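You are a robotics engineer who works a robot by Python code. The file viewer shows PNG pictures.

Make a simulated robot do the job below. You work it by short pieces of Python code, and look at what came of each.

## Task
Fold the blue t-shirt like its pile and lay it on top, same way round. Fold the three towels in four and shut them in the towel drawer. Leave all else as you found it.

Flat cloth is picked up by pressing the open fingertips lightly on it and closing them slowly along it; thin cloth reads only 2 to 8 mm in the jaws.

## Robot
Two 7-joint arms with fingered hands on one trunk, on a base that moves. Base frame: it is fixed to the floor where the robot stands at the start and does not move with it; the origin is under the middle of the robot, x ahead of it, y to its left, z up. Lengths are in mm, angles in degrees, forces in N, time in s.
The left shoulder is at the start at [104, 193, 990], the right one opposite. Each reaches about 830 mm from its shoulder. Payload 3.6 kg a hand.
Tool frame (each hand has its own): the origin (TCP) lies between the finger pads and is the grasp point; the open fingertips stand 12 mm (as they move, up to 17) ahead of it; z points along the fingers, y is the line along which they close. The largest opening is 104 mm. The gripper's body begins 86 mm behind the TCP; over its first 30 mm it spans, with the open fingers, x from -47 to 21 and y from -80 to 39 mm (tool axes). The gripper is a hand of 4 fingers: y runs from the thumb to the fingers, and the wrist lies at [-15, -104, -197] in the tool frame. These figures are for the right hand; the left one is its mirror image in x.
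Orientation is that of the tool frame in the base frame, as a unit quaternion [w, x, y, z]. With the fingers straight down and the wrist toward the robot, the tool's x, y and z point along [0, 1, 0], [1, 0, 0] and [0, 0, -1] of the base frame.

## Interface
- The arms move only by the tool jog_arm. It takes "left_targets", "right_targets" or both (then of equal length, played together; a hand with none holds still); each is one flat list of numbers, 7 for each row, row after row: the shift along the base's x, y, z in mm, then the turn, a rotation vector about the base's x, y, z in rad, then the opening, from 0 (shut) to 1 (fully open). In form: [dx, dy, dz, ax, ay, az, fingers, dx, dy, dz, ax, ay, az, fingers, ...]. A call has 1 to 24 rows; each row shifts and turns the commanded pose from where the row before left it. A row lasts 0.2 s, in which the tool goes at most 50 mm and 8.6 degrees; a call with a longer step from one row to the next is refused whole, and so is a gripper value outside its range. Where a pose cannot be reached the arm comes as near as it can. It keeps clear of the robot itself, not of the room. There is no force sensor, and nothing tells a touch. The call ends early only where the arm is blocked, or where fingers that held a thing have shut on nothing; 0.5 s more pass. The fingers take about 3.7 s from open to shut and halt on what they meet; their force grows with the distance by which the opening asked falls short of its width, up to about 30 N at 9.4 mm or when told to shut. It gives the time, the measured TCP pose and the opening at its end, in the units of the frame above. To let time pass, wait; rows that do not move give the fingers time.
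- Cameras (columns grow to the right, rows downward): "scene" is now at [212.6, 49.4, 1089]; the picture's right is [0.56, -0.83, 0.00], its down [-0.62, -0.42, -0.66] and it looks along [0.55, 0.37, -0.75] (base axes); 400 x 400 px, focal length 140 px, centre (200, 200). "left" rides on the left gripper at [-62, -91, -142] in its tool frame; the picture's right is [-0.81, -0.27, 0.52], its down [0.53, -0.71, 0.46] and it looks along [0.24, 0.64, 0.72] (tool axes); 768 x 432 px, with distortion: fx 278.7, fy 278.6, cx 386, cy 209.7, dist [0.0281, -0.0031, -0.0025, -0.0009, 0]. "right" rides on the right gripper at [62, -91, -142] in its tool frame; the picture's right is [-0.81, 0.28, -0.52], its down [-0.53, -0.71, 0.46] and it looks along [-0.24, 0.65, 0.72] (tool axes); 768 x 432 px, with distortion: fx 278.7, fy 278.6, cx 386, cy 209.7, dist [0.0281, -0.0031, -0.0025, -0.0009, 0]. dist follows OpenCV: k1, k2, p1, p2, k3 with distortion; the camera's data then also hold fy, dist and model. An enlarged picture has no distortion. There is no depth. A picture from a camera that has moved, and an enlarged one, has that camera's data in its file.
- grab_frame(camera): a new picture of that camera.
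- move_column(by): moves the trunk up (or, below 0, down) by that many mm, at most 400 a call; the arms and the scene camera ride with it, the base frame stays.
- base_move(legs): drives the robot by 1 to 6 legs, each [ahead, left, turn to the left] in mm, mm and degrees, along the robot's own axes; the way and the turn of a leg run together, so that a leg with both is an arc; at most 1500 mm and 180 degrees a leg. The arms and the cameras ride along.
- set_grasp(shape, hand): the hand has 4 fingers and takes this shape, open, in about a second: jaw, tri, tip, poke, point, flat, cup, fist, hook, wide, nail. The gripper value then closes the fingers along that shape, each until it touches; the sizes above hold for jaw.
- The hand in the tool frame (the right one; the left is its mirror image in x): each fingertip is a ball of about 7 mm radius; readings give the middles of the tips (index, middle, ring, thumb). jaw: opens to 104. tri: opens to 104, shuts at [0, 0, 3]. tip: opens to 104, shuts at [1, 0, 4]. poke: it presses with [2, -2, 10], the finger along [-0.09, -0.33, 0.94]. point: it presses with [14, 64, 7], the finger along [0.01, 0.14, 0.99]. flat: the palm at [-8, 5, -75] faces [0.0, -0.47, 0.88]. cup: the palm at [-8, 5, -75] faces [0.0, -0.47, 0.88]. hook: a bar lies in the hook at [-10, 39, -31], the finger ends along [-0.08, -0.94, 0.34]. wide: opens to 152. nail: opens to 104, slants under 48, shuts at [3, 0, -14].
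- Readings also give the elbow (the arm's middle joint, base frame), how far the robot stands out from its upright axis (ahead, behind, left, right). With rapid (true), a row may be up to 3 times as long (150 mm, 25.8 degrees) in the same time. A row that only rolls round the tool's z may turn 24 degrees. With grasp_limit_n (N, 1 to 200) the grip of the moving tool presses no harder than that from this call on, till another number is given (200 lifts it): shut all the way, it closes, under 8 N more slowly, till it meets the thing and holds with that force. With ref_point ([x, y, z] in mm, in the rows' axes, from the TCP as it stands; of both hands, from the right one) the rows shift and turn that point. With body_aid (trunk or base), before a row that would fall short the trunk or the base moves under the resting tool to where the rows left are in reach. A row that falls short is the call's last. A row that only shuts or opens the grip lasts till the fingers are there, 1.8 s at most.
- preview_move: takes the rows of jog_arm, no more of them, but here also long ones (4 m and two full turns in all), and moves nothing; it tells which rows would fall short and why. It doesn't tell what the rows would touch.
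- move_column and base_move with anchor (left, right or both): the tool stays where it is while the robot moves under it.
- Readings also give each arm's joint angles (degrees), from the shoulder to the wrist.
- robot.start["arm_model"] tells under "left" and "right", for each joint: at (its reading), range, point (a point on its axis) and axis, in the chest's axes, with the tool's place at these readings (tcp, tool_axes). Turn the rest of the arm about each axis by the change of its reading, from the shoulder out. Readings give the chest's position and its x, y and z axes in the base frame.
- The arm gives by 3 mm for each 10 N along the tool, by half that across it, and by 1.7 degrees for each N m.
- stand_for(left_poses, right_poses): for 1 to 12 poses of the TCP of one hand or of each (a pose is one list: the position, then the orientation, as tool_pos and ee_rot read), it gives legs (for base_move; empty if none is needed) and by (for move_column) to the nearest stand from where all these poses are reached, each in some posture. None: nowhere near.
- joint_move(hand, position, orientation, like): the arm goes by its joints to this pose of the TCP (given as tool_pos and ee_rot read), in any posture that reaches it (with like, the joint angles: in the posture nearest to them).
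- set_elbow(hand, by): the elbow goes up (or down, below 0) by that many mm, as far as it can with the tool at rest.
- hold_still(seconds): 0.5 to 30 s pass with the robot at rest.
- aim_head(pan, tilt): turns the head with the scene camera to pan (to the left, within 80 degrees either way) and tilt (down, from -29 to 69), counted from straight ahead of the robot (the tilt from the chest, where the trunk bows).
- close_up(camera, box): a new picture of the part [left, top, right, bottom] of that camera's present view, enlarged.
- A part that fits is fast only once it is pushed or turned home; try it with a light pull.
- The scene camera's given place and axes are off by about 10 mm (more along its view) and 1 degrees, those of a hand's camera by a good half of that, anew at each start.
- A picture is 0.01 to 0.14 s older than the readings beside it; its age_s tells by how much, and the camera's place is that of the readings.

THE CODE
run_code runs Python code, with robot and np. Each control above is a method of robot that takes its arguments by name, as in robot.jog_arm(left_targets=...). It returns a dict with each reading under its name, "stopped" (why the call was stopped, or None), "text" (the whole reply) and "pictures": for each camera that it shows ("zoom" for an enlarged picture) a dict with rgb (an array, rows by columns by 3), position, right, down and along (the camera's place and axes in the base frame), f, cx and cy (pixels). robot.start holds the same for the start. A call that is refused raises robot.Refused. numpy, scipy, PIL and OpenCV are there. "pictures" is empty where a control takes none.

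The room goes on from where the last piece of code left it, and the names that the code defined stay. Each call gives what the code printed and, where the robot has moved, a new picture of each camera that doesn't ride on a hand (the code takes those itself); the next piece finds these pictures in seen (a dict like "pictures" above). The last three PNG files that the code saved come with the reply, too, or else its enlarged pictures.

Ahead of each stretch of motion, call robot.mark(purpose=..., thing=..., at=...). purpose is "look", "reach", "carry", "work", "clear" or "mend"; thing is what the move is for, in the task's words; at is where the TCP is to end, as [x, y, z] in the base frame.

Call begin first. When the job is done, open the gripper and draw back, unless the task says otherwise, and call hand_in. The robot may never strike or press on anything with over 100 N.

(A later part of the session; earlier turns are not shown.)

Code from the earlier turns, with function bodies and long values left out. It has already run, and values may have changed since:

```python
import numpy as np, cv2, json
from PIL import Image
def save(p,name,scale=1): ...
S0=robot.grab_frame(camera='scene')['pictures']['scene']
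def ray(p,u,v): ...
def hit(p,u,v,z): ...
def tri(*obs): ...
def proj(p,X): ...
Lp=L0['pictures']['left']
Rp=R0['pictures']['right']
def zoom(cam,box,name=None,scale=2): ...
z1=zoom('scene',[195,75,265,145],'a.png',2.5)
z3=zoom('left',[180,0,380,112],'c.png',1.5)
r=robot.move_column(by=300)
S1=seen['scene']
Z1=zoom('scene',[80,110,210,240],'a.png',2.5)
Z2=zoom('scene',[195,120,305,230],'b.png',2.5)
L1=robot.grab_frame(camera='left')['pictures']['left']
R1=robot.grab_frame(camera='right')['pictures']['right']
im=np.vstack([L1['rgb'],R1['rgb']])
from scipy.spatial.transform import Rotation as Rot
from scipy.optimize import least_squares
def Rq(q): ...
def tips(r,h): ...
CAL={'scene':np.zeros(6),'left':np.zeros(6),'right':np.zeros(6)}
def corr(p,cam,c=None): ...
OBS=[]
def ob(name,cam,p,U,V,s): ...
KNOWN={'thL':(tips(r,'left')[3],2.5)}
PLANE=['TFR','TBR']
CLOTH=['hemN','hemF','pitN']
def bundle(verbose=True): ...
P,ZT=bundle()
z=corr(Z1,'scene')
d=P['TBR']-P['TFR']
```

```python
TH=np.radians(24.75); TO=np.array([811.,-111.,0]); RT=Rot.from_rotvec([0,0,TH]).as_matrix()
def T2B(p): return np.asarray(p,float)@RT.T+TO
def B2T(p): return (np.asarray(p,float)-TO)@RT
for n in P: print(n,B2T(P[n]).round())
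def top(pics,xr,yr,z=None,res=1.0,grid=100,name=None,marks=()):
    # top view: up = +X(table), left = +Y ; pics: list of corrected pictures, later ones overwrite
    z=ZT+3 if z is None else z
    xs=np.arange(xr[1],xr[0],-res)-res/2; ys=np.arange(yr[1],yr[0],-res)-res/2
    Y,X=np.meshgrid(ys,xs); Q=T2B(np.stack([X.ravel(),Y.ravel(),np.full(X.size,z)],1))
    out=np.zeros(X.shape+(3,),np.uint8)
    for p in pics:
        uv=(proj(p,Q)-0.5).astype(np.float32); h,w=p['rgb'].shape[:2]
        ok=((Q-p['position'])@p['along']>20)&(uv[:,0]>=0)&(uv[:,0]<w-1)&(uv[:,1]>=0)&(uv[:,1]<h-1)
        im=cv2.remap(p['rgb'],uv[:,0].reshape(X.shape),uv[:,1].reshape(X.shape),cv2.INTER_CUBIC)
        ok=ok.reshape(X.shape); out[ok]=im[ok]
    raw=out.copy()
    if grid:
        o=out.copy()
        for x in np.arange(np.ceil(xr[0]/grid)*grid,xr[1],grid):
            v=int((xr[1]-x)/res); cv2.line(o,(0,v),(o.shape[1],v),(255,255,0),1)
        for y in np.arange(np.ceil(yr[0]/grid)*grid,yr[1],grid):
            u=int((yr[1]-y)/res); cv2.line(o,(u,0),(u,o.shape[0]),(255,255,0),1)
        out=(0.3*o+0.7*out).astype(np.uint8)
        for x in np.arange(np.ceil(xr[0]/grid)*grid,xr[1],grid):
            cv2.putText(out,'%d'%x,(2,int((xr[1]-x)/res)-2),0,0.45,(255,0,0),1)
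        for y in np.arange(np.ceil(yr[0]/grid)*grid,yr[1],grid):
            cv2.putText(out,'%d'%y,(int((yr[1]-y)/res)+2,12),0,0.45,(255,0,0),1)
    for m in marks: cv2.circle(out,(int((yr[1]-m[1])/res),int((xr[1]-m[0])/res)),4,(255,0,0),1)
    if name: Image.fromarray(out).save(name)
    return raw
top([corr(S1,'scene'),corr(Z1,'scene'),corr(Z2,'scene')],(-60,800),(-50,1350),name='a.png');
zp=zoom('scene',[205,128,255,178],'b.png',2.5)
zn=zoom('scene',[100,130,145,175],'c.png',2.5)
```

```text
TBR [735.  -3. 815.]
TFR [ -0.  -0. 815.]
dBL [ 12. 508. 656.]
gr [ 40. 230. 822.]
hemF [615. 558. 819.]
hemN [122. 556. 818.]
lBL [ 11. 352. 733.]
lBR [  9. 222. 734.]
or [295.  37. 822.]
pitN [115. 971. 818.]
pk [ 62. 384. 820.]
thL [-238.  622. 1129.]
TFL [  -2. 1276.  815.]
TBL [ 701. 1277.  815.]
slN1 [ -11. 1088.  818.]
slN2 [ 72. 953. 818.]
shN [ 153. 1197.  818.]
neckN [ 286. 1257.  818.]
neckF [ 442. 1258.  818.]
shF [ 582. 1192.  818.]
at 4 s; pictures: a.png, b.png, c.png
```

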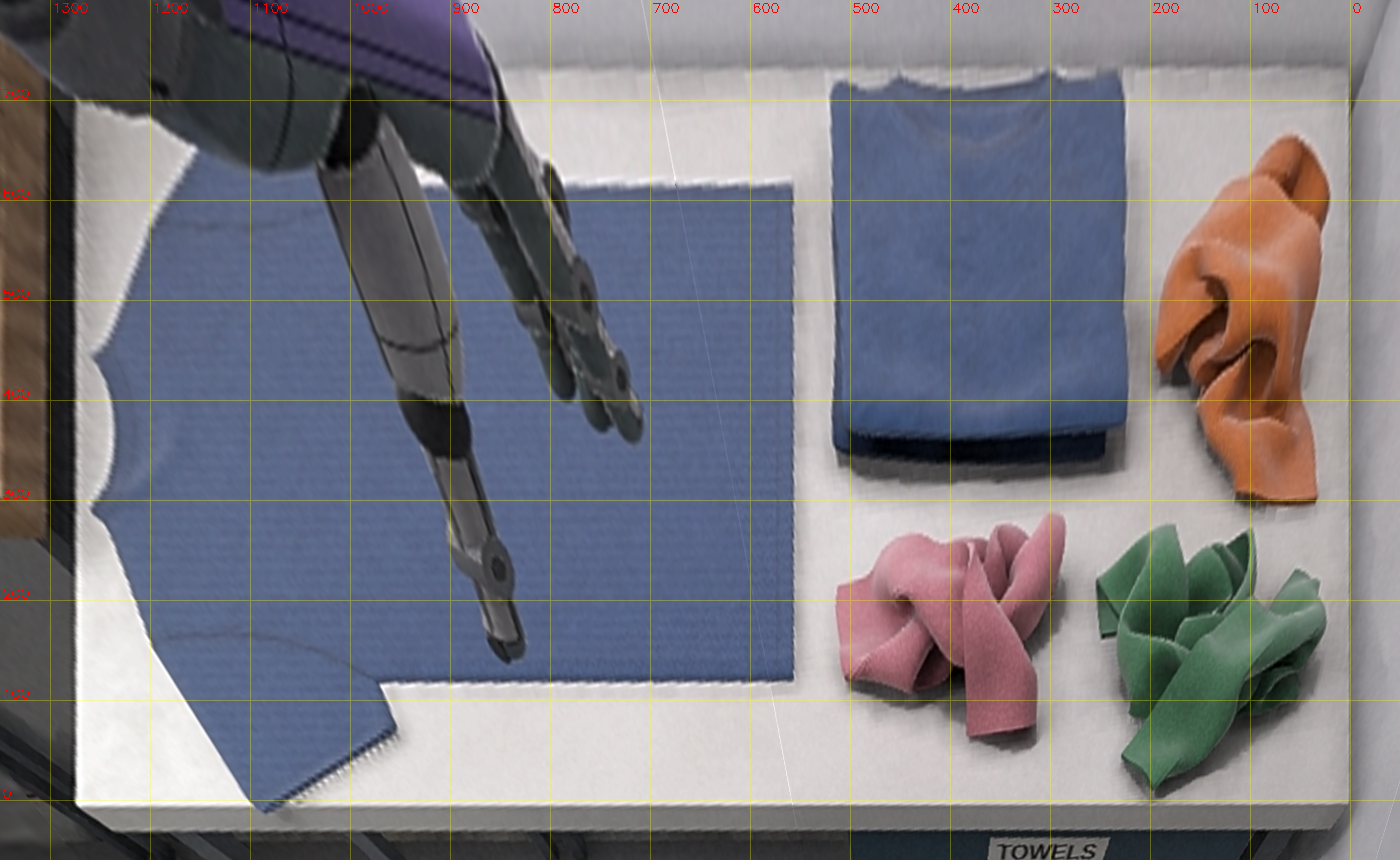

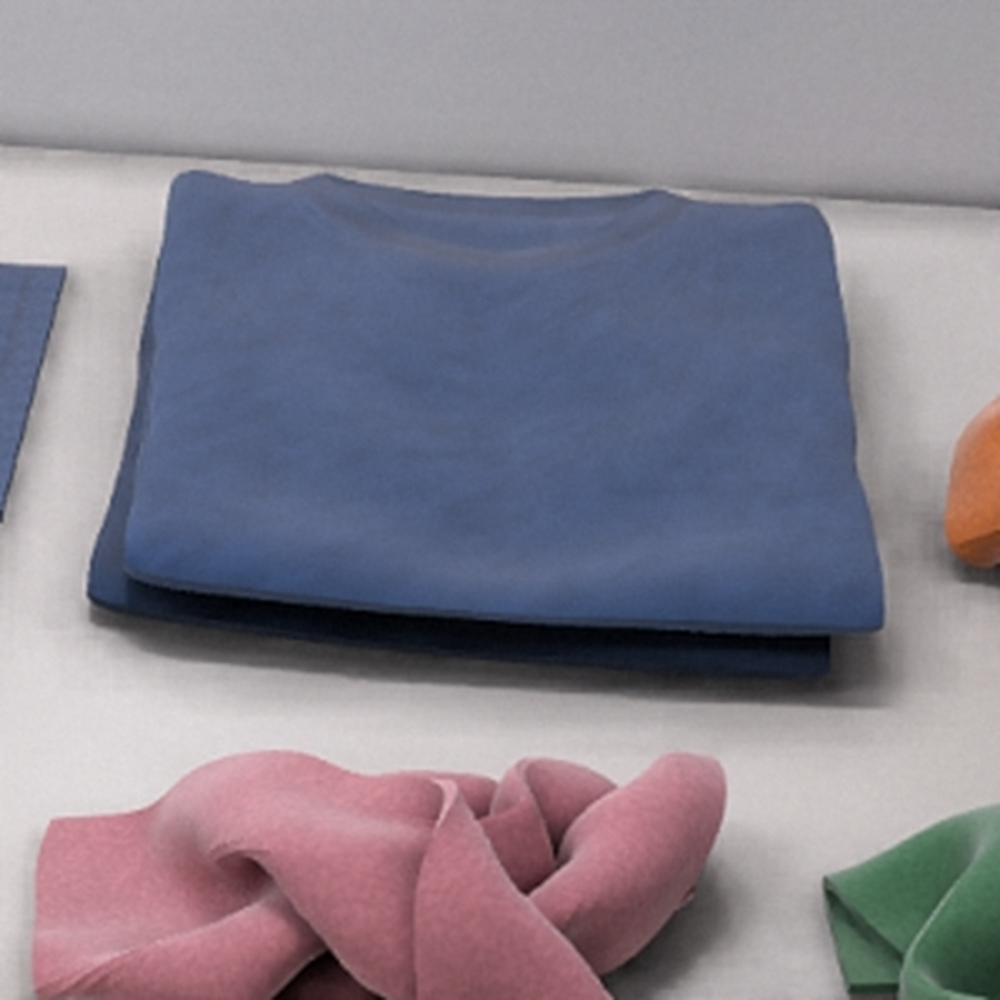

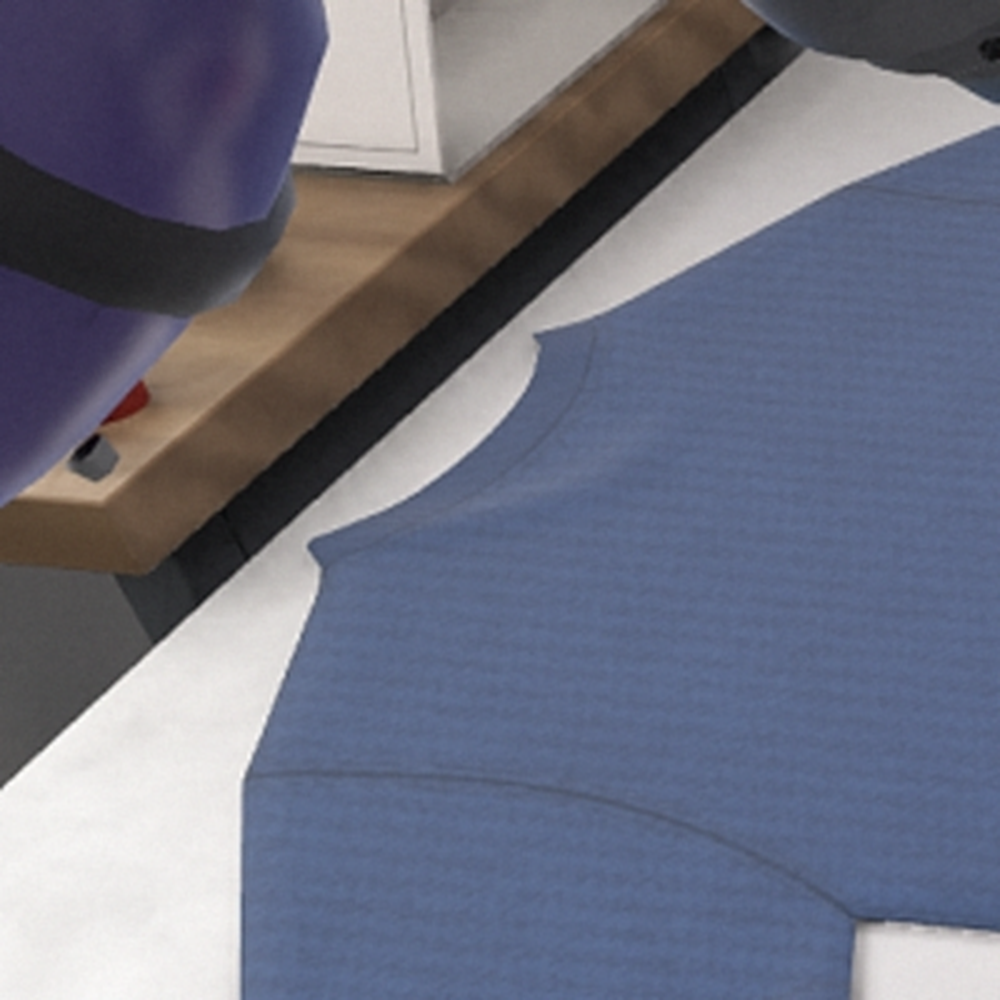

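```python
a=corr(z1,'scene');b=corr(zp,'scene')
for n,(p,q) in dict(FL=((112,513),(125,567)),FR=((884,548),(883,625)),BL=((190,283),(182,173)),BR=((793,297),(815,205)),FLlow=((78,570),(88,593)),FRlow=((826,612),(829,668))).items():
    X,e=tri((a,p[0]/2.5,p[1]/2.5),(b,q[0]/2.5,q[1]/2.5));print(n,B2T(X).round(),e)
zb=zoom('scene',[110,270,240,400],'a.png',2.5)
AM=robot.start['arm_model']
def fk(h,q):
    m=AM[h];R=np.eye(3);t=np.zeros(3);pts=[]
    for i in range(7):
        a=np.array(m['axis'][i]);a=a/np.linalg.norm(a);p=np.array(m['point'][i])
        pts.append(R@p+t)
        Ri=Rot.from_rotvec(a*np.radians(q[i]-m['at'][i])).as_matrix()
        t=R@(p-Ri@p)+t;R=R@Ri
    return R@np.array(m['tcp'])+t, R@np.array(m['tool_axes']).T, np.array(pts)
for h in('left','right'):
    p,Rm,pts=fk(h,r[h+'_joint angles']);C=np.array(r['chest axes']).T;c=np.array(r['chest position'])
    print((C@p+c).round(1),r[h+'_tool_pos']);print((pts@C.T+c).round());print(np.linalg.norm(pts[3]-pts[1]),np.linalg.norm(pts[5]-pts[3]))
```

```text
FL [329. 501. 847.] [0.1, 0.1]
FR [334. 234. 846.] [0.2, 0.2]
BL [640. 511. 852.] [0.5, 0.5]
BR [649. 243. 852.] [0.3, 0.3]
FLlow [351. 517. 822.] [0.4, 0.4]
FRlow [339. 247. 824.] [0.1, 0.1]
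[ 393.9  353.3 1130.6] [394.1, 353.2, 1130.9]
[[  20.  125. 1296.]
 [  20.  193. 1296.]
 [  24.  281. 1265.]
 [  61.  488. 1201.]
 [ 146.  466. 1240.]
 [ 291.  368. 1329.]
 [ 324.  368. 1285.]]
313.32647126699317 289.4999325346994
[ 593.7 -115.2 1132.3] [593.7, -115.1, 1132.1]
[[  20. -125. 1296.]
 [  20. -193. 1296.]
 [  96. -205. 1243.]
 [ 290. -224. 1142.]
 [ 370. -197. 1190.]
 [ 490. -131. 1330.]
 [ 523. -131. 1286.]]
313.4077822148615 289.39800981512025
at 4 s; pictures: a.png
```

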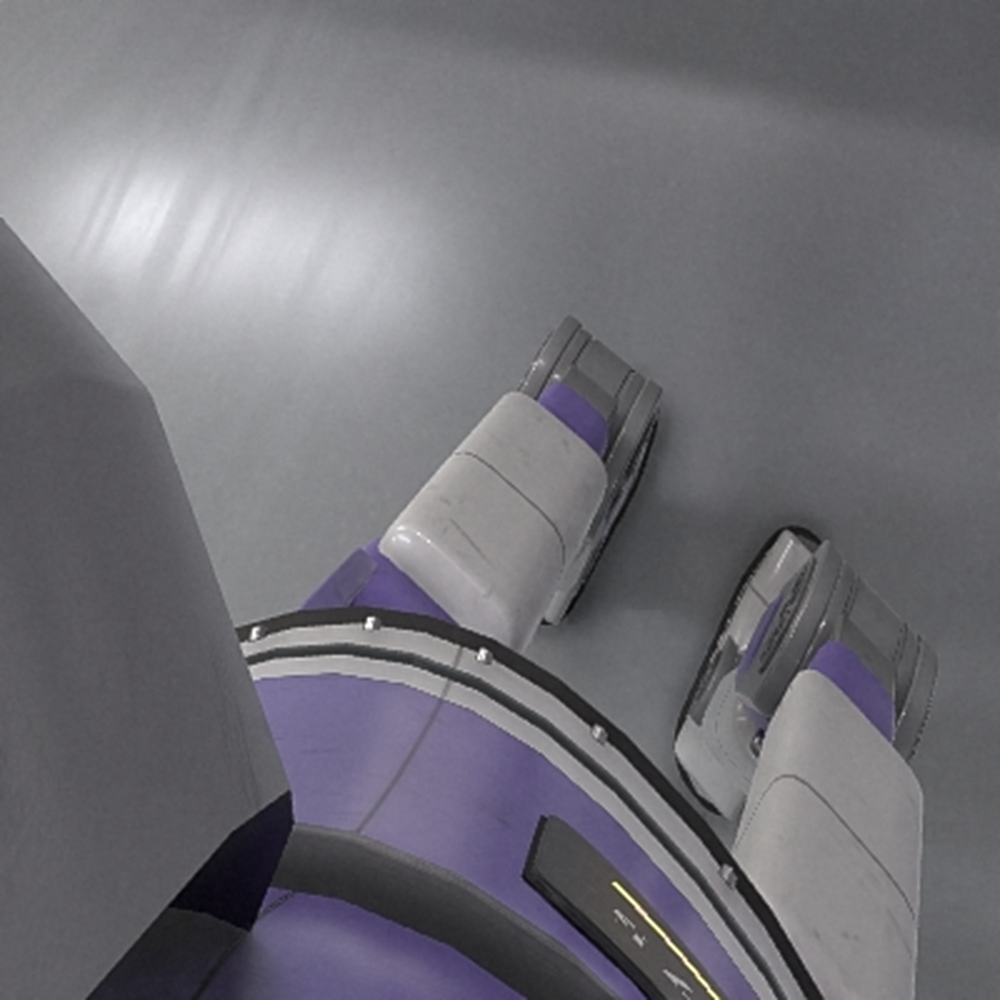

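```python
b=corr(zb,'scene')
for n,q in dict(chestL=(150,385),chest2=(0,220),ring=(600,700),ring2=(480,640),kneeL=(600,345),thighL=(560,420),thighTop=(440,560),kneeR=(880,600)).items():
    print(n,[tuple(hit(b,q[0]/2.5,q[1]/2.5,z)[:2].round()) for z in (1250,1100,950,815,650,450)])
s0=corr(S0,'scene')
print(tri((b,570/2.5,318/2.5),(s0,427/2.5,773/2.5)))
print([tuple(hit(s0,445/2.5,790/2.5,z)[:2].round()) for z in (815,650,450)])
print(robot.stand_for(left_poses=[list(T2B([720,1050,830]))+[float(x) for x in np.roll((Rot.from_matrix(RT)*Rot.from_quat([.7071,.7071,0,0])).as_quat(),1)]]))
```

```text
chestL [(np.float64(75.0), np.float64(86.0)), (np.float64(44.0), np.float64(136.0)), (np.float64(14.0), np.float64(186.0)), (np.float64(-14.0), np.float64(231.0)), (np.float64(-48.0), np.float64(286.0)), (np.float64(-89.0), np.float64(352.0))]
chest2 [(np.float64(75.0), np.float64(111.0)), (np.float64(43.0), np.float64(188.0)), (np.float64(12.0), np.float64(264.0)), (np.float64(-16.0), np.float64(333.0)), (np.float64(-50.0), np.float64(417.0)), (np.float64(-91.0), np.float64(519.0))]
ring [(np.float64(84.0), np.float64(35.0)), (np.float64(62.0), np.float64(32.0)), (np.float64(41.0), np.float64(29.0)), (np.float64(22.0), np.float64(26.0)), (np.float64(-2.0), np.float64(23.0)), (np.float64(-31.0), np.float64(19.0))]
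ring2 [(np.float64(81.0), np.float64(46.0)), (np.float64(56.0), np.float64(55.0)), (np.float64(31.0), np.float64(64.0)), (np.float64(9.0), np.float64(71.0)), (np.float64(-19.0), np.float64(81.0)), (np.float64(-52.0), np.float64(92.0))]
kneeL [(np.float64(103.0), np.float64(50.0)), (np.float64(102.0), np.float64(62.0)), (np.float64(101.0), np.float64(75.0)), (np.float64(99.0), np.float64(86.0)), (np.float64(98.0), np.float64(99.0)), (np.float64(96.0), np.float64(116.0))]
thighL [(np.float64(96.0), np.float64(50.0)), (np.float64(88.0), np.float64(62.0)), (np.float64(79.0), np.float64(74.0)), (np.float64(72.0), np.float64(85.0)), (np.float64(63.0), np.float64(98.0)), (np.float64(51.0), np.float64(114.0))]
thighTop [(np.float64(82.0), np.float64(53.0)), (np.float64(59.0), np.float64(68.0)), (np.float64(36.0), np.float64(84.0)), (np.float64(16.0), np.float64(98.0)), (np.float64(-10.0), np.float64(115.0)), (np.float64(-41.0), np.float64(135.0))]
kneeR [(np.float64(103.0), np.float64(17.0)), (np.float64(102.0), np.float64(-4.0)), (np.float64(101.0), np.float64(-26.0)), (np.float64(99.0), np.float64(-45.0)), (np.float64(98.0), np.float64(-68.0)), (np.float64(96.0), np.float64(-97.0))]
(array([132.1, 215. , -32.1]), [45.1, 45.1])
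[(np.float64(209.0), np.float64(71.0)), (np.float64(202.0), np.float64(92.0)), (np.float64(193.0), np.float64(117.0))]
{'stopped': None, 'text': 'legs: [[450.0, 675.0, 0.0]]\nby: -100.0', 'legs': [[450.0, 675.0, 0.0]], 'by': -100.0, 'pictures': {}}
at 4 s; pictures: scene
```

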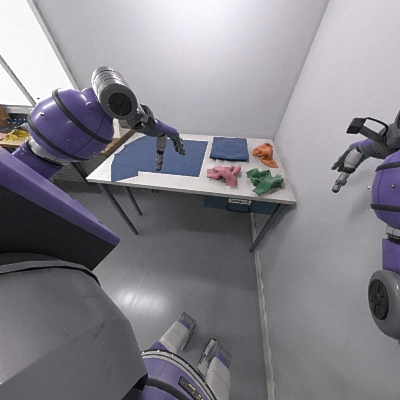

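```python
CH=[(1002.5,87.9,38.46),(1300.3,-0.1,11.42)]
def chest_at(z):
    a=np.array(sorted(CH));x=np.interp(z,a[:,0],a[:,1]);p=np.interp(z,a[:,0],a[:,2])
    return np.array([x,0,z]),Rot.from_rotvec([0,np.radians(p),0]).as_matrix()
DOWN=np.array([[0,1,0],[1,0,0],[0,0,-1.]])
def ori(yaw=0,pitch=0,roll=0):
    # in table axes: pitch>0 tips the fingers forward (toward tool +y); roll>0 tips them to the left of that
    return (Rot.from_rotvec([0,0,np.radians(yaw)])*Rot.from_rotvec([np.radians(roll),0,0])*Rot.from_rotvec([0,-np.radians(pitch),0])).as_matrix()@DOWN
def _rv(a,t):
    K=np.array([[0,-a[2],a[1]],[a[2],0,-a[0]],[-a[1],a[0],0]]);return np.eye(3)+np.sin(t)*K+(1-np.cos(t))*K@K
AX={h:np.array(AM[h]['axis'])/np.linalg.norm(AM[h]['axis'],axis=1)[:,None] for h in AM}
def fkj(h,q):
    m=AM[h];R=np.eye(3);t=np.zeros(3);pts=[];ax=[]
    for i in range(7):
        p=np.array(m['point'][i]);pts.append(R@p+t);ax.append(R@AX[h][i])
        Ri=_rv(AX[h][i],np.radians(q[i]-m['at'][i]));t=R@(p-Ri@p)+t;R=R@Ri
    return R@np.array(m['tcp'])+t,R@np.array(m['tool_axes']).T,np.array(pts),np.array(ax)
def ik(h,pT,RTl,base,zc,q0=None,it=80):
    # base=(X,Y,yaw) in table frame
    Rb=Rot.from_rotvec([0,0,np.radians(base[2])]).as_matrix();c,C=chest_at(zc)
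    p=C.T@(Rb.T@(np.array(pT)-[base[0],base[1],0])-c);Rw=C.T@Rb.T@RTl
    rg=np.array(AM[h]['range']);mid=rg.mean(1);hw=(rg[:,1]-rg[:,0])/2
    q=np.array([30,45,0,90,40,-50,20.] if q0 is None else q0,float)
    for k in range(it):
        x,R,pts,ax=fkj(h,q);e=np.r_[p-x,200*Rot.from_matrix(Rw@R.T).as_rotvec()]
        J=np.vstack([np.cross(ax,x-pts).T,200*ax.T]);Ji=J.T@np.linalg.inv(J@J.T+400*np.eye(6))
        u=(q-mid)/hw;g=-0.3*u**5*(k<it-15)
        dq=np.degrees(Ji@e+(np.eye(7)-np.linalg.pinv(J)@J)@g);dq*=min(1,15/np.abs(dq).max())
        q=np.clip(q+dq,rg[:,0]+1,rg[:,1]-1)
    el=Rb@(C@pts[3]+c)+[base[0],base[1],0]
    return round(float(np.linalg.norm(e)),1),q.round(),el.round()
for bx,zc in [(-220,1300),(-220,1220),(-260,1200),(-260,1150),(-140,1220),(-140,1150)]:
    print(bx,zc)
    for n,h,p,o in [('slv','left',[30,1065,830],ori()),('mid','left',[230,1065,1020],ori()),('end','left',[435,1065,840],ori()),('hem','right',[150,585,830],ori()),('far','left',[705,1065,830],ori()),('farH','right',[590,585,830],ori())]:
        print('  ',n,*ik(h,p,o,(bx,850,0),zc))
```

```text
-220 1300
   slv 0.0 [-23.  38. -14. 132.  -3. -56.  42.] [-317. 1230. 1074.]
   mid 0.0 [ 59.  60. -55. 123.  41. -77.  57.] [ -59. 1301. 1188.]
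   end 0.0 [ 63.  14. -39.  33.  31. -41.  12.] [  55. 1099. 1123.]
   hem 0.0 [  0.  42. -15. 114.  16. -56.  33.] [-219.  456. 1057.]
   far 218.8 [  76.    2. -120.    3.   94.  -10.   26.] [  84. 1063. 1166.]
   farH 125.3 [ 75.   8. -95.   3.  92. -15.   3.] [  77.  612. 1158.]
-220 1220
   slv 55.6 [-23.  42.  -5. 143.   2. -68.  41.] [-313. 1248. 1020.]
   mid 0.0 [ 90.  67. -68. 130.  55. -81.  62.] [ -33. 1319. 1177.]
   end 0.0 [ 66.  25. -39.  64.  30. -60.  23.] [  52. 1158. 1034.]
   hem 0.0 [  6.  56. -13. 131.  22. -65.  44.] [-191.  403. 1031.]
   far 173.8 [  89.    5. -100.    6.   85.  -16.   16.] [ 116. 1075. 1110.]
   farH 81.9 [ 88.   9. -71.   6.  73. -27.  -3.] [ 110.  598. 1103.]
-260 1200
   slv 49.5 [ -8.  51. -11. 143.   9. -74.  49.] [-283. 1283. 1004.]
   mid 0.0 [ 99.  63. -71. 123.  58. -80.  59.] [ -46. 1308. 1169.]
   end 0.0 [ 76.  21. -40.  52.  33. -58.  18.] [  46. 1135. 1041.]
   hem 0.0 [ 20.  59. -20. 128.  28. -67.  46.] [-185.  396. 1023.]
   far 196.7 [  93.    6. -105.    7.   87.  -15.   20.] [  86. 1077. 1101.]
   farH 103.8 [ 91.   9. -78.   7.  76. -25.   1.] [  79.  595. 1093.]
-260 1150
   slv 142.2 [-13.  64.   1. 143.  15. -79.  60.] [-259. 1322. 1014.]
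   mid 0.0 [114.  64. -74. 124.  67. -84.  59.] [ -35. 1310. 1148.]
   end 0.0 [ 82.  26. -43.  64.  36. -66.  23.] [  56. 1164. 1002.]
   hem 0.0 [ 30.  70. -22. 135.  35. -69.  54.] [-161.  368. 1028.]
   far 179.8 [ 99.  11. -90.  17.  66. -24.  25.] [ 104. 1033. 1057.]
   farH 80.5 [ 97.  13. -58.  18.  52. -37.   6.] [ 110.  643. 1083.]
-140 1220
   slv 112.6 [-50.  16.   7. 143.   3. -51.  15.] [-365. 1133. 1078.]
   mid 29.8 [ 82.  76. -61. 143.  55. -84.  69.] [-1.000e+00  1.339e+03  1.181e+03]
   end 0.0 [ 54.  36. -39.  90.  28. -67.  34.] [  74. 1211. 1012.]
   hem 0.0 [-20.  45.   5. 142.  17. -64.  35.] [-211.  435. 1024.]
   far 106.4 [ 88.   6. -83.   7.  75. -23.   9.] [ 194. 1083. 1106.]
   farH 12.3 [ 87.  10. -34.   8.  42. -37.  -8.] [ 195.  609. 1111.]
-140 1150
   slv 271.8 [-65.  -8.  16. 143.  24. -47. -12.] [-388. 1009. 1114.]
   mid 35.1 [112.  77. -65. 143.  74. -90.  70.] [  17. 1341. 1149.]
   end 0.0 [ 72.  47. -50. 102.  38. -73.  44.] [ 103. 1254.  998.]
   hem 101.1 [-22.  46.  22. 143.  28. -73.  36.] [-210.  424.  980.]
   far 72.1 [ 98.   9. -56.  18.  46. -39.  11.] [ 231. 1037. 1085.]
   farH 0.0 [ 87.  21. -37.  42.  38. -58.   7.] [ 196.  560. 1024.]
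at 4 s; pictures: none, as the robot has not moved
```

```python
ST={}
def upd(r):
    ST.update({k:v for k,v in r.items() if k not in('pictures','text')})
    if r.get('stopped'): print('STOPPED:',r['stopped'])
    return r
upd(r)
def baseT():
    x,y,a=ST['robot x, y, heading'];p=B2T([x,y,0]);return np.array([p[0],p[1],a-np.degrees(TH)])
def leg_to(X,Y,yaw):
    b=baseT();d=Rot.from_rotvec([0,0,-np.radians(b[2])]).apply([X-b[0],Y-b[1],0]);t=np.radians(yaw-b[2])
    if abs(t)>1e-4: d=Rot.from_rotvec([0,0,-t/2]).apply(d)*(t/2)/np.sin(t/2)
    return [float(d[0]),float(d[1]),float(np.degrees(t))]
def pose(h): return B2T(ST[h+'_tool_pos']),RT.T@Rq(ST[h+'_ee_rot'])
def show():
    for h in('left','right'):
        p,R=pose(h);print(h,p.round(1),'y',R[:,1].round(2),'z',R[:,2].round(2),'w',ST[h+'_gripper_width'],'q',np.round(ST[h+'_joint angles']),'el',B2T(ST[h+'_elbow']).round())
    print('base',baseT().round(1),'chest z',ST['chest position'][2],'t',ST['time'])
lg=leg_to(-400,830,0);print(lg)
robot.mark(purpose='reach',thing='blue t-shirt',at=[float(v) for v in T2B([0,1183,1131])])
r=upd(robot.base_move(legs=[lg]));show()
r=upd(robot.aim_head(pan=0,tilt=42));print(r['text'])
```

```text
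[198.03773213781187, 448.635141797541, 24.95]
left [ -15.7 1195.9 1132.9] y [ 1.    0.01 -0.  ] z [-0.  0. -1.] w 103.8 q [ 19.  70.  12. 126.  65. -86.  30.] el [-351. 1327. 1201.]
right [ 190.2  730.2 1134. ] y [ 1.    0.01 -0.  ] z [-0.  0. -1.] w 103.8 q [  67.    8.  -20.   87.   14. -102.   20.] el [-111.  618. 1143.]
base [-404.9  837.4    0.9] chest z 1300.3 t 8.9
time: 10.3
left_tool_pos: [296.1, 969.0, 1132.7]
left_ee_rot: [-0.002, 0.534, 0.845, -0.001]
left_gripper_width: 103.8
left_shape: jaw
left_fingertips: [[-6.5, 57.5, 3.2], [10.2, 59.1, 4.2], [27.7, 59.5, 0.1], [-0.3, -58.8, 1.9]]
left_joint angles: [19.1, 70.3, 11.8, 126.1, 65.1, -85.7, 29.9]
left_elbow: [-63.0, 948.0, 1201.0]
right_tool_pos: [678.1, 632.3, 1133.9]
right_ee_rot: [-0.001, 0.533, 0.846, 0.0]
right_gripper_width: 103.8
right_shape: jaw
right_fingertips: [[6.1, 57.9, 4.1], [-11.6, 58.6, 2.6], [-28.0, 59.3, 0.0], [0.1, -59.2, 1.9]]
right_joint angles: [66.8, 7.6, -20.4, 87.1, 13.6, -101.7, 20.2]
right_elbow: [451.0, 404.0, 1142.0]
trunk travel left (down, up): [-518.0, 18.0]
robot x, y, heading: [92.7, 480.2, 25.7]
stands out: [670.0, 260.0, 560.0, 290.0]
chest position: [92.2, 480.6, 1300.3]
chest axes: [[0.8848, 0.4219, -0.1978], [-0.4304, 0.9026, 0.0], [0.1786, 0.0851, 0.9802]]
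head pan, tilt: [0.1, 42.1]
at 10 s; pictures: scene
```

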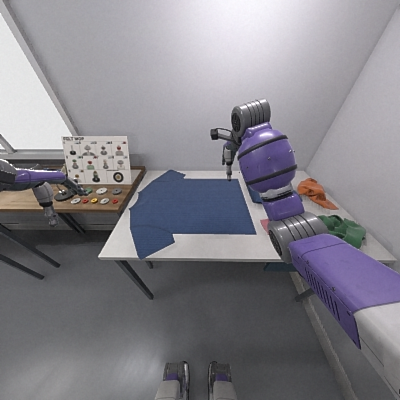

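```python
def cams(*names):
    return [robot.grab_frame(camera=n)['pictures'][n] for n in names]
S2,L2,R2=cams('scene','left','right')
Z3=zoom('scene',[95,130,275,310],'a.png',2.5)
save(np.vstack([L2['rgb'],R2['rgb']]),'b.png',1.5)
top([corr(S2,'scene'),corr(Z3,'scene')],(-60,800),(400,1500),name='c.png');
```

```text
at 10 s; pictures: a.png, b.png, c.png
```

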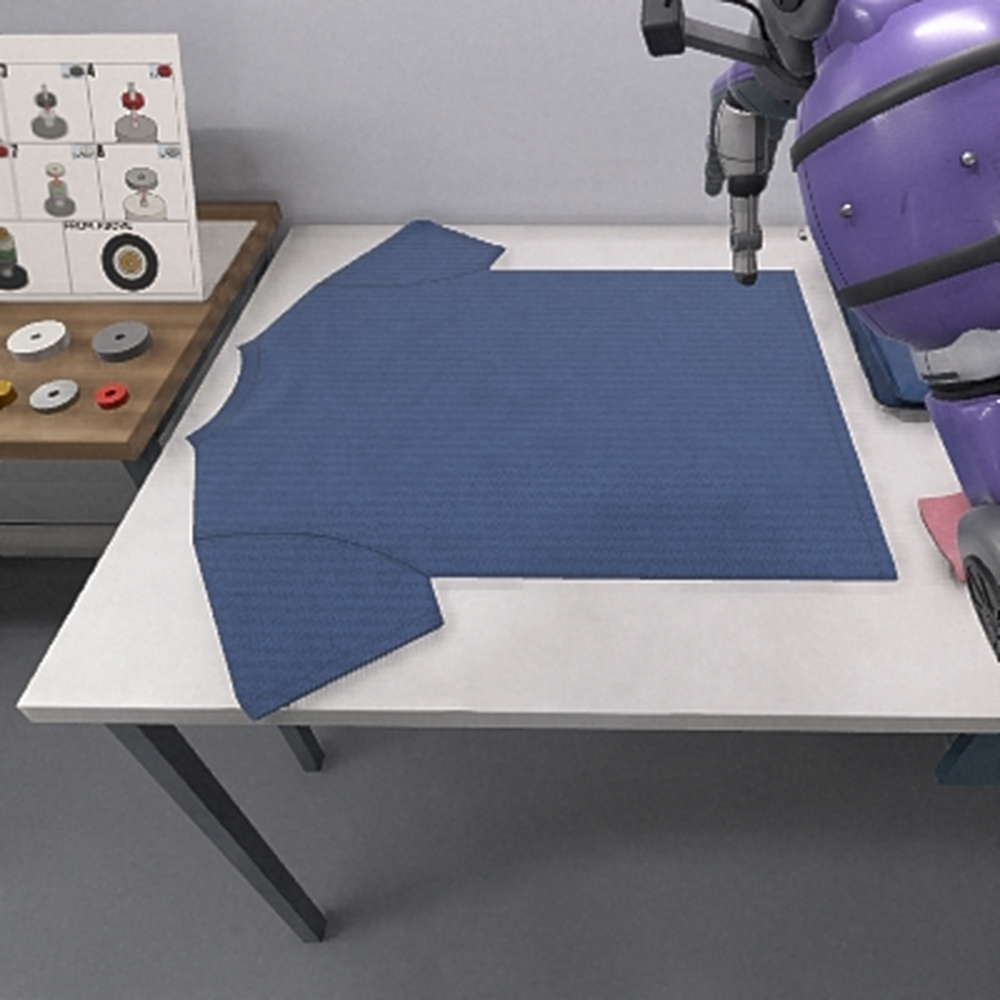

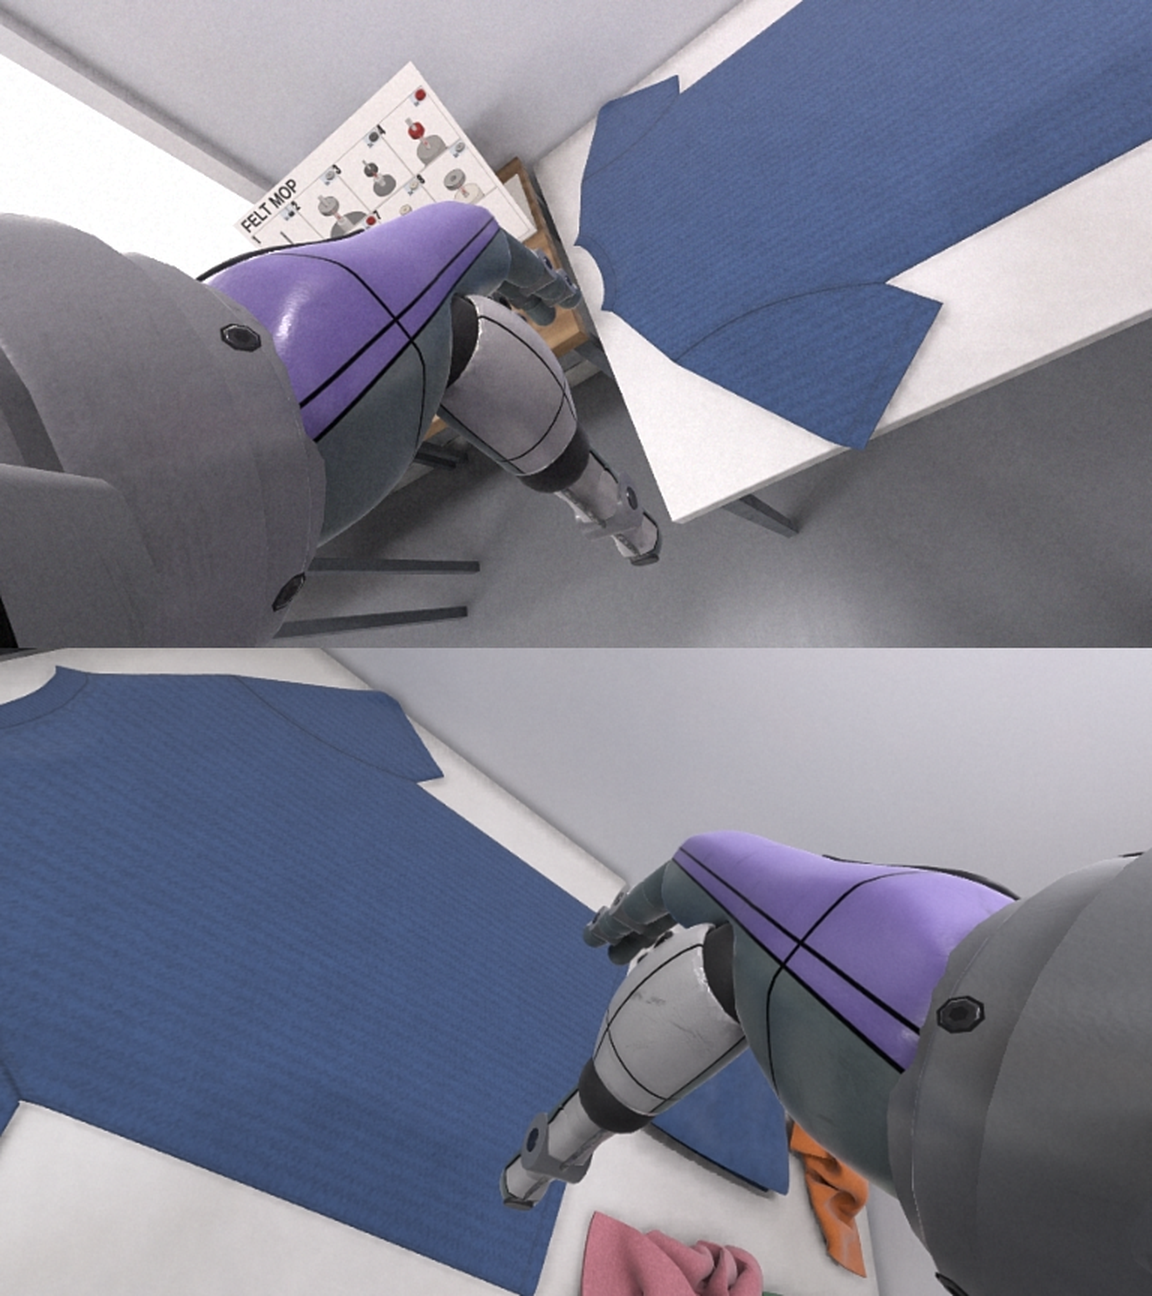

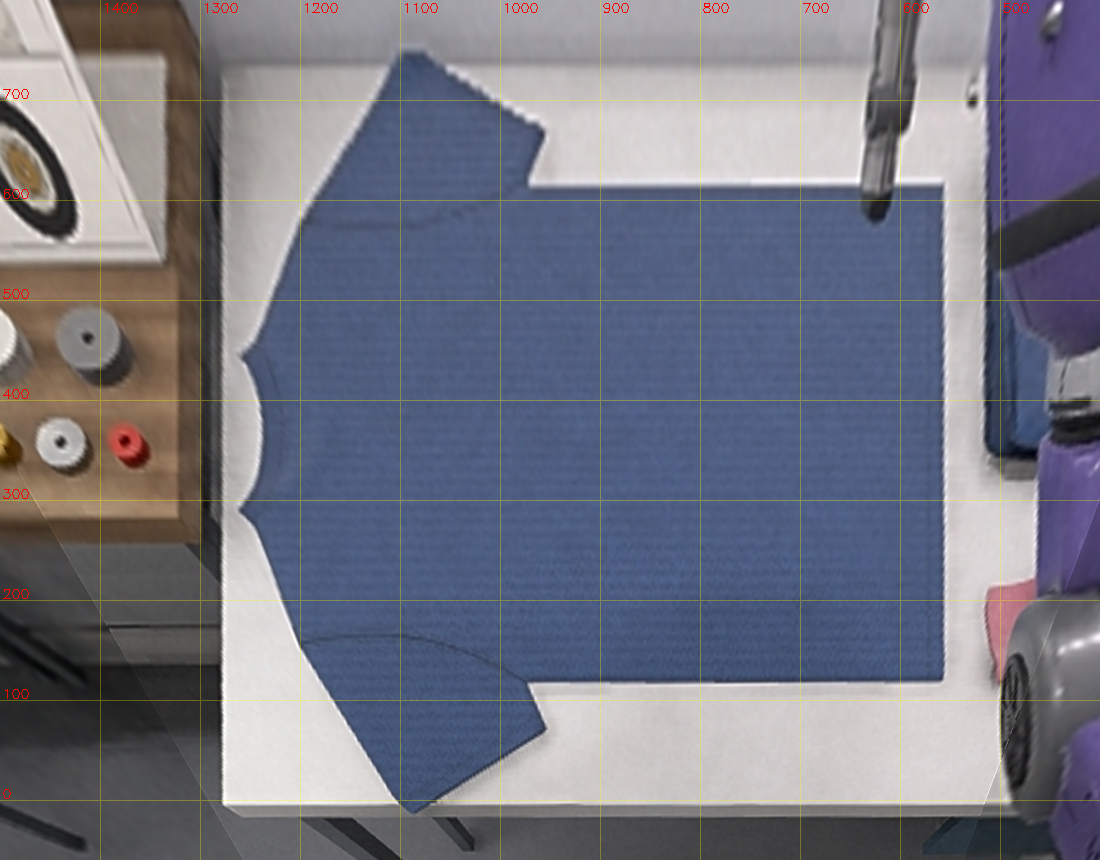

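```python
for n,l in {
 'TFL':[('scene',Z1,48,526,2.5),('scene',Z3,17,706,2.5),('left',L2,673,521,1.5)],
 'hemN':[('scene',Z3,897,579,2.5)],
 'hemF':[('scene',Z3,794,271,2.5)],
 'pitN':[('scene',Z3,430,576,2.5),('left',L2,887,283,1.5),('right',R2,20,1100-648,1.5)],
 'slN2':[('scene',Z1,447,506,2.5),('scene',Z3,444,624,2.5),('left',L2,943,303,1.5)],
 'slF2':[('scene',Z3,505,247,2.5),('left',L2,678,75,1.5),('right',R2,444,776-648,1.5)],
 'pitF':[('scene',Z3,489,270,2.5),('left',L2,680,93,1.5),('right',R2,416,782-648,1.5)],
 'neckF':[('scene',Z3,237,346,2.5),('left',L2,574,244,1.5),('right',R2,56,666-648,1.5),('scene',zn,534,334,2.5)],
 'neckN':[('scene',Z3,186,438,2.5),('left',L2,601,310,1.5),('scene',zn,308,545,2.5)],
 'or':[('right',R2,865,1277-648,1.5)],
 'thR':[('scene',Z3,745,277,2.5)],
 }.items():
    for o in l: ob(n,*o)
KNOWN['thR']=(tips(ST,'right')[3],2.5)
PLANE=['TFR','TBR','TFL'];CLOTH=['hemN','hemF','pitN','slN2','slF2','pitF','neckF','neckN']
P,ZT=bundle(False);print(CAL,ZT)
for n in P: print(n,B2T(P[n]).round(1))

from scipy.spatial.transform import Slerp
from scipy.interpolate import CubicSpline, PchipInterpolator
CMD={h:[*pose(h),1.0] for h in('left','right')}
def sync(h=None):
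    for k in([h] if h else('left','right')): CMD[k][0],CMD[k][1]=pose(k)
def plan(left=None,right=None,step=40,astep=7.5,smooth=True,n=None):
    # waypoints: (posT, R or None, width mm or None); both lists of equal length
    W={}
    for h,l in(('left',left),('right',right)):
        if l is None: continue
        ps=[np.array(CMD[h][0],float)];Rs=[CMD[h][1]];gs=[CMD[h][2]]
        for w in l:
            w=list(w)+[None]*(3-len(w))
            ps.append(ps[-1] if w[0] is None else np.array(w[0],float));Rs.append(Rs[-1] if w[1] is None else w[1]);gs.append(gs[-1] if w[2] is None else w[2]/104.)
        W[h]=(np.array(ps),Rot.from_matrix(np.array(Rs)),np.array(gs))
    m=len(next(iter(W.values()))[0]);d=np.full(m-1,1e-3)
    for ps,Rs,gs in W.values():
        d=np.maximum(d,np.linalg.norm(np.diff(ps,axis=0),axis=1)/step);d=np.maximum(d,np.degrees((Rs[1:]*Rs[:-1].inv()).magnitude())/astep)
    s=np.r_[0,np.cumsum(d)];N=n or max(1,int(np.ceil(s[-1])))
    while True:
        t=np.linspace(0,s[-1],N+1);out={};ok=True
        for h,(ps,Rs,gs) in W.items():
            pp=PchipInterpolator(s,ps)(t) if smooth and m>2 else np.stack([np.interp(t,s,ps[:,i]) for i in range(3)],1)
            RR=Slerp(s,Rs)(t);g=np.clip(np.interp(t,s,gs),0,1)
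            dp=np.diff(pp,axis=0)@RT.T;dr=(RR[1:]*RR[:-1].inv()).as_rotvec()@RT.T
            if np.linalg.norm(dp,axis=1).max()>49.5 or np.degrees(np.linalg.norm(dr,axis=1)).max()>8.5: ok=False
            out[h]=dict(rows=np.c_[dp,dr,g[1:]],p=pp[1:],R=RR[1:].as_matrix(),g=g[1:])
        if ok: return out
        N+=1
def prev(pl):
    N=len(next(iter(pl.values()))['rows']);k=int(np.ceil(N/24));kw={}
    idx=sorted(set(list(range(k-1,N,k))+[N-1]))[-24:]
    for h,o in pl.items():
        pp=np.vstack([CMD[h][0],o['p'][idx]]);RR=Rot.from_matrix(np.concatenate([[CMD[h][1]],o['R'][idx]]))
        kw[h+'_targets']=[float(v) for v in np.c_[np.diff(pp,axis=0)@RT.T,(RR[1:]*RR[:-1].inv()).as_rotvec()@RT.T,o['g'][idx]].ravel()]
    print(N,'rows',robot.preview_move(**kw)['text'])
def run(pl,quiet=False,**extra):
    N=len(next(iter(pl.values()))['rows']);k=int(np.ceil(N/24));bs=np.linspace(0,N,k+1).round().astype(int)
    for a,b in zip(bs[:-1],bs[1:]):
        r=upd(robot.jog_arm(**{h+'_targets':[float(v) for v in o['rows'][a:b].ravel()] for h,o in pl.items()},**extra))
        bad=bool(r['stopped'])
        for h,o in pl.items():
            CMD[h]=[o['p'][b-1].copy(),o['R'][b-1].copy(),float(o['g'][b-1])]
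            if np.linalg.norm(pose(h)[0]-CMD[h][0])>12: bad=True
        if bad:
            print('OFF PLAN after rows',a,b,r['text'][:600]);sync();show();raise RuntimeError('off plan')
    if not quiet:
        for h in pl: print(h,pose(h)[0].round(1),'err',(pose(h)[0]-CMD[h][0]).round(1),'w',ST[h+'_gripper_width'],'tipz',[t[2] for t in ST[h+'_fingertips']],'q',np.round(ST[h+'_joint angles']))
    return r
def mark(purpose,thing,pT): robot.mark(purpose=purpose,thing=thing,at=[round(float(v),1) for v in T2B(pT)])
pl=plan(left=[([32,1066,870],ori(),44)],right=[([148,588,870],ori(),44)])
prev(pl)
prev(plan(left=[([32,1066,830],ori(),44),([-150,1066,850],),([30,1066,1000],),([240,1066,850],)],right=[([148,588,830],ori(),44),([-34,588,850],),([45,588,900],),([130,588,840],)]))
```

```text
{'scene': array([ 0.20312903, -0.50160979,  0.03943577, 17.04711037,  6.77926513,
        3.18120113]), 'left': array([-0.37760925,  0.1691056 , -0.57771205, -7.45573381, -3.77382815,
       -4.96005326]), 'right': array([-0.54623742,  0.01638348, -0.23164061,  2.59741363,  2.47297126,
        0.51909187])} 817.8511116803146
TBR [ 7.334e+02 -3.000e-01  8.179e+02]
TFL [  -8.9 1277.1  817.8]
TFR [ -1.   -1.2 817.7]
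dBL [  9.2 506.9 658.9]
gr [ 38.7 228.8 824. ]
hemF [608.9 559.5 822.5]
hemN [118.5 555.8 820.5]
lBL [  9.2 350.9 735.1]
lBR [  7.1 221.5 737. ]
neckF [ 436.2 1260.5  821.3]
neckN [ 283.3 1261.   820.5]
or [296.1  36.2 823.1]
pitF [612.3 974.6 820.5]
pitN [111.3 971.2 820.9]
pk [ 59.9 383.1 822.3]
slF2 [662.3 956.  821. ]
slN2 [ 66.6 951.6 821. ]
thL [-238.2  621.9 1129.8]
thR [ 130.3  729.7 1130.3]
8 rows every row is in reach
left fingertips at the last pose, as now bent (base frame): [[449.0, 889.0, 867.0], [443.0, 905.0, 866.0], [437.0, 921.0, 870.0], [340.0, 846.0, 868.0]]
right fingertips at the last pose, as now bent (base frame): [[749.0, 515.0, 867.0], [757.0, 500.0, 866.0], [764.0, 484.0, 870.0], [645.0, 460.0, 868.0]]
35 rows every row is in reach
left fingertips at the last pose, as now bent (base frame): [[638.0, 976.0, 847.0], [632.0, 992.0, 846.0], [626.0, 1008.0, 850.0], [529.0, 933.0, 848.0]]
right fingertips at the last pose, as now bent (base frame): [[733.0, 507.0, 837.0], [741.0, 492.0, 836.0], [748.0, 477.0, 840.0], [629.0, 452.0, 838.0]]
at 10 s; pictures: scene
```

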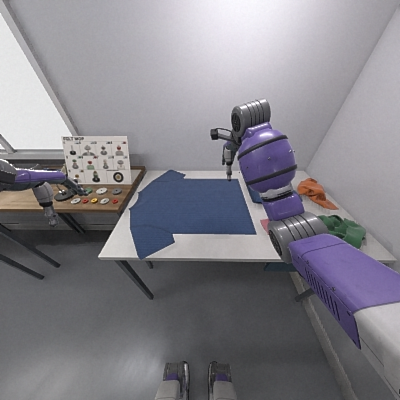

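```python
mark('reach','blue t-shirt',[36,1066,855])
pl=plan(left=[([30,1075,930],ori(),58),([36,1066,855],ori(),44)],right=[([155,598,930],ori(),58),([153,588,855],ori(),44)],n=12)
r=run(pl);print(ST['left_fingertips'],ST['right_fingertips']);show()
L3,R3=cams('left','right')
save(np.vstack([L3['rgb'],R3['rgb']]),'b.png',1.5)
```

```text
left [  36.2 1065.6  854.5] err [ 0.2 -0.4 -0.5] w 44.8 tipz [4.1, 4.0, -0.6, 2.4] q [ 22.  40. -31. 107.  18. -63.  38.]
right [153.3 588.1 855.3] err [0.3 0.1 0.3] w 42.0 tipz [4.4, 3.5, -0.1, 2.5] q [ 35.  23. -15.  79.  20. -61.  12.]
[[-6.1, 27.7, 4.1], [11.1, 28.5, 4.0], [27.2, 30.4, -0.6], [0.5, -29.7, 2.4]] [[5.8, 27.6, 4.4], [-11.5, 28.0, 3.5], [-27.5, 29.6, -0.1], [0.2, -23.9, 2.5]]
left [  36.2 1065.6  854.5] y [ 1. -0.  0.] z [ 0.  0. -1.] w 44.8 q [ 22.  40. -31. 107.  18. -63.  38.] el [-320. 1223. 1058.]
right [153.3 588.1 855.3] y [ 1. -0. -0.] z [-0.  0. -1.] w 42.0 q [ 35.  23. -15.  79.  20. -61.  12.] el [-238.  535. 1042.]
base [-404.8  837.6    0.9] chest z 1300.2 t 13.1
at 13 s; pictures: scene, b.png
```

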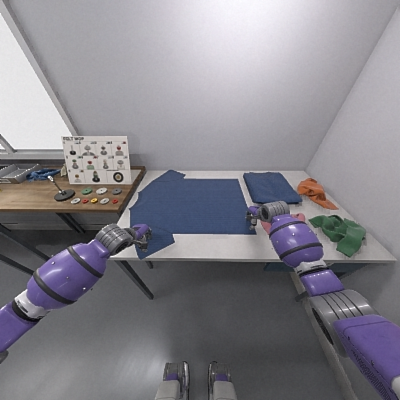

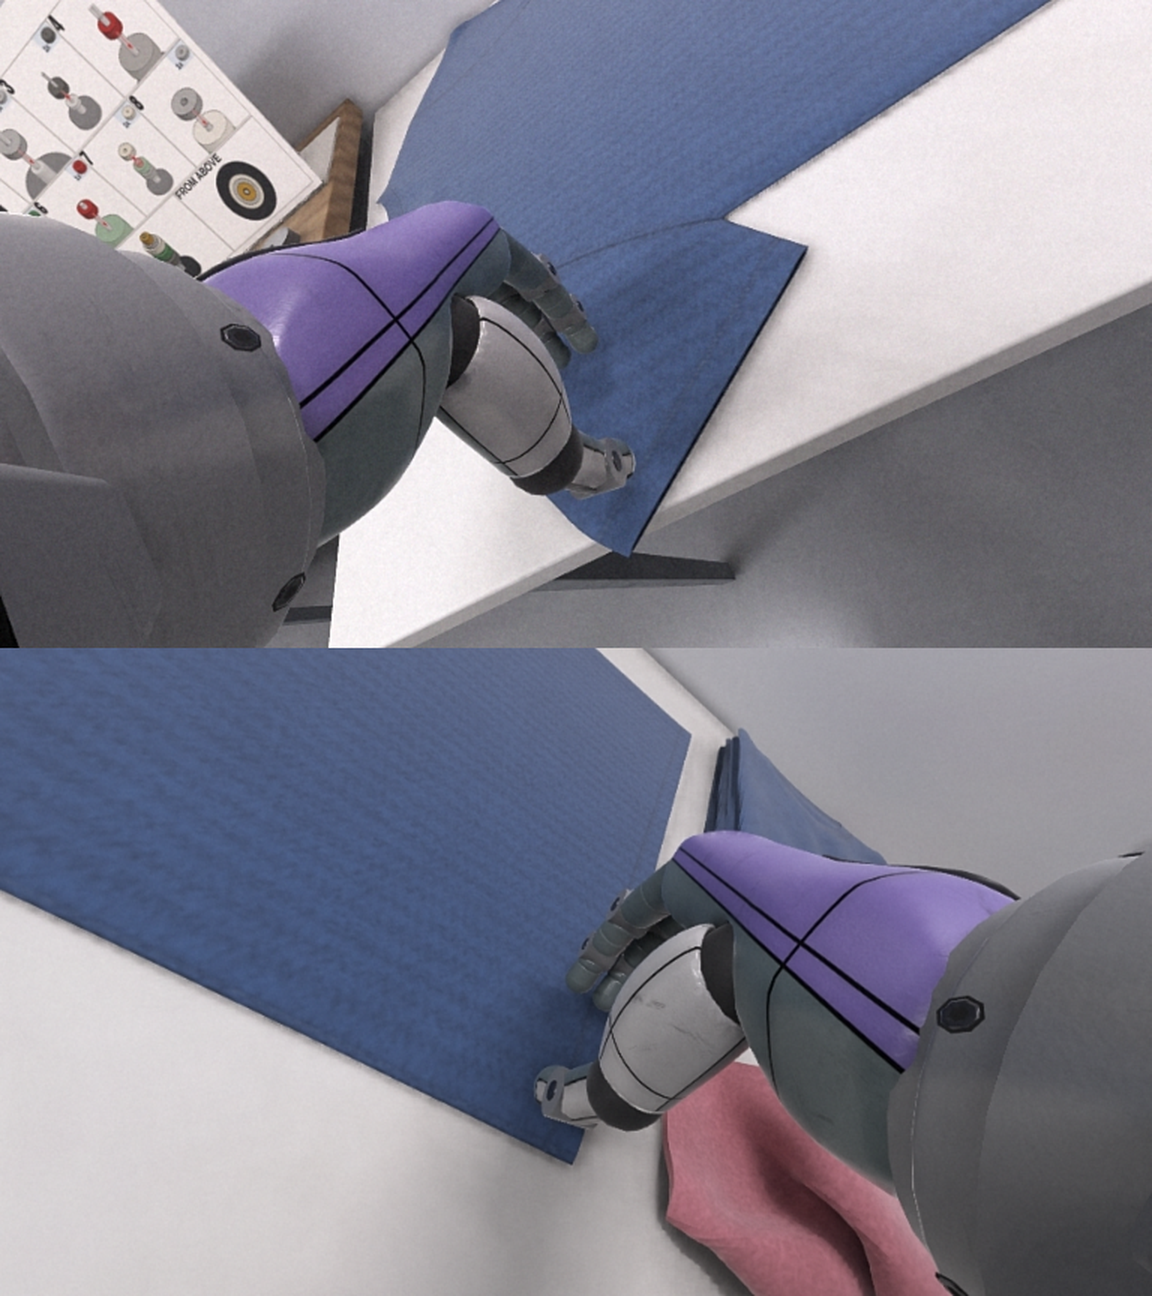

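```python
for n,l in {'hemN':[('right',R3,572,1164-648,1.5)],'hemF':[('right',R3,692,735-648,1.5)],'slN2':[('left',L3,807,246,1.5)],'pitN':[('left',L3,724,218,1.5)]}.items():
    for o in l: ob(n,*o)
P,ZT=bundle(False);print(CAL,ZT)
for n in ('hemN','slN2','pitN','hemF'): print(n,B2T(P[n]).round(1))
top([corr(L3,'left')],(-40,160),(900,1150),z=820.5,res=0.4,grid=20,name='a.png',marks=[B2T(t) for t in tips(ST,'left')]);
top([corr(R3,'right')],(60,260),(500,750),z=820.5,res=0.4,grid=20,name='b.png',marks=[B2T(t) for t in tips(ST,'right')]);
```

```text
{'scene': array([ 0.17097855, -0.49597731,  0.05351757, 17.4228412 ,  6.32615903,
        3.56110326]), 'left': array([-0.3444526 ,  0.22613901, -0.57334294, -7.91002969, -3.74092071,
       -3.99908178]), 'right': array([-0.60930551, -0.07381382, -0.3068263 ,  3.4808812 ,  1.33914011,
        2.11183066])} 817.4883765862575
hemN [117.6 555.5 820.6]
slN2 [ 67.6 951.3 820.7]
pitN [112.1 970.8 820. ]
hemF [608.4 558.7 822.1]
at 13 s; pictures: a.png, b.png
```

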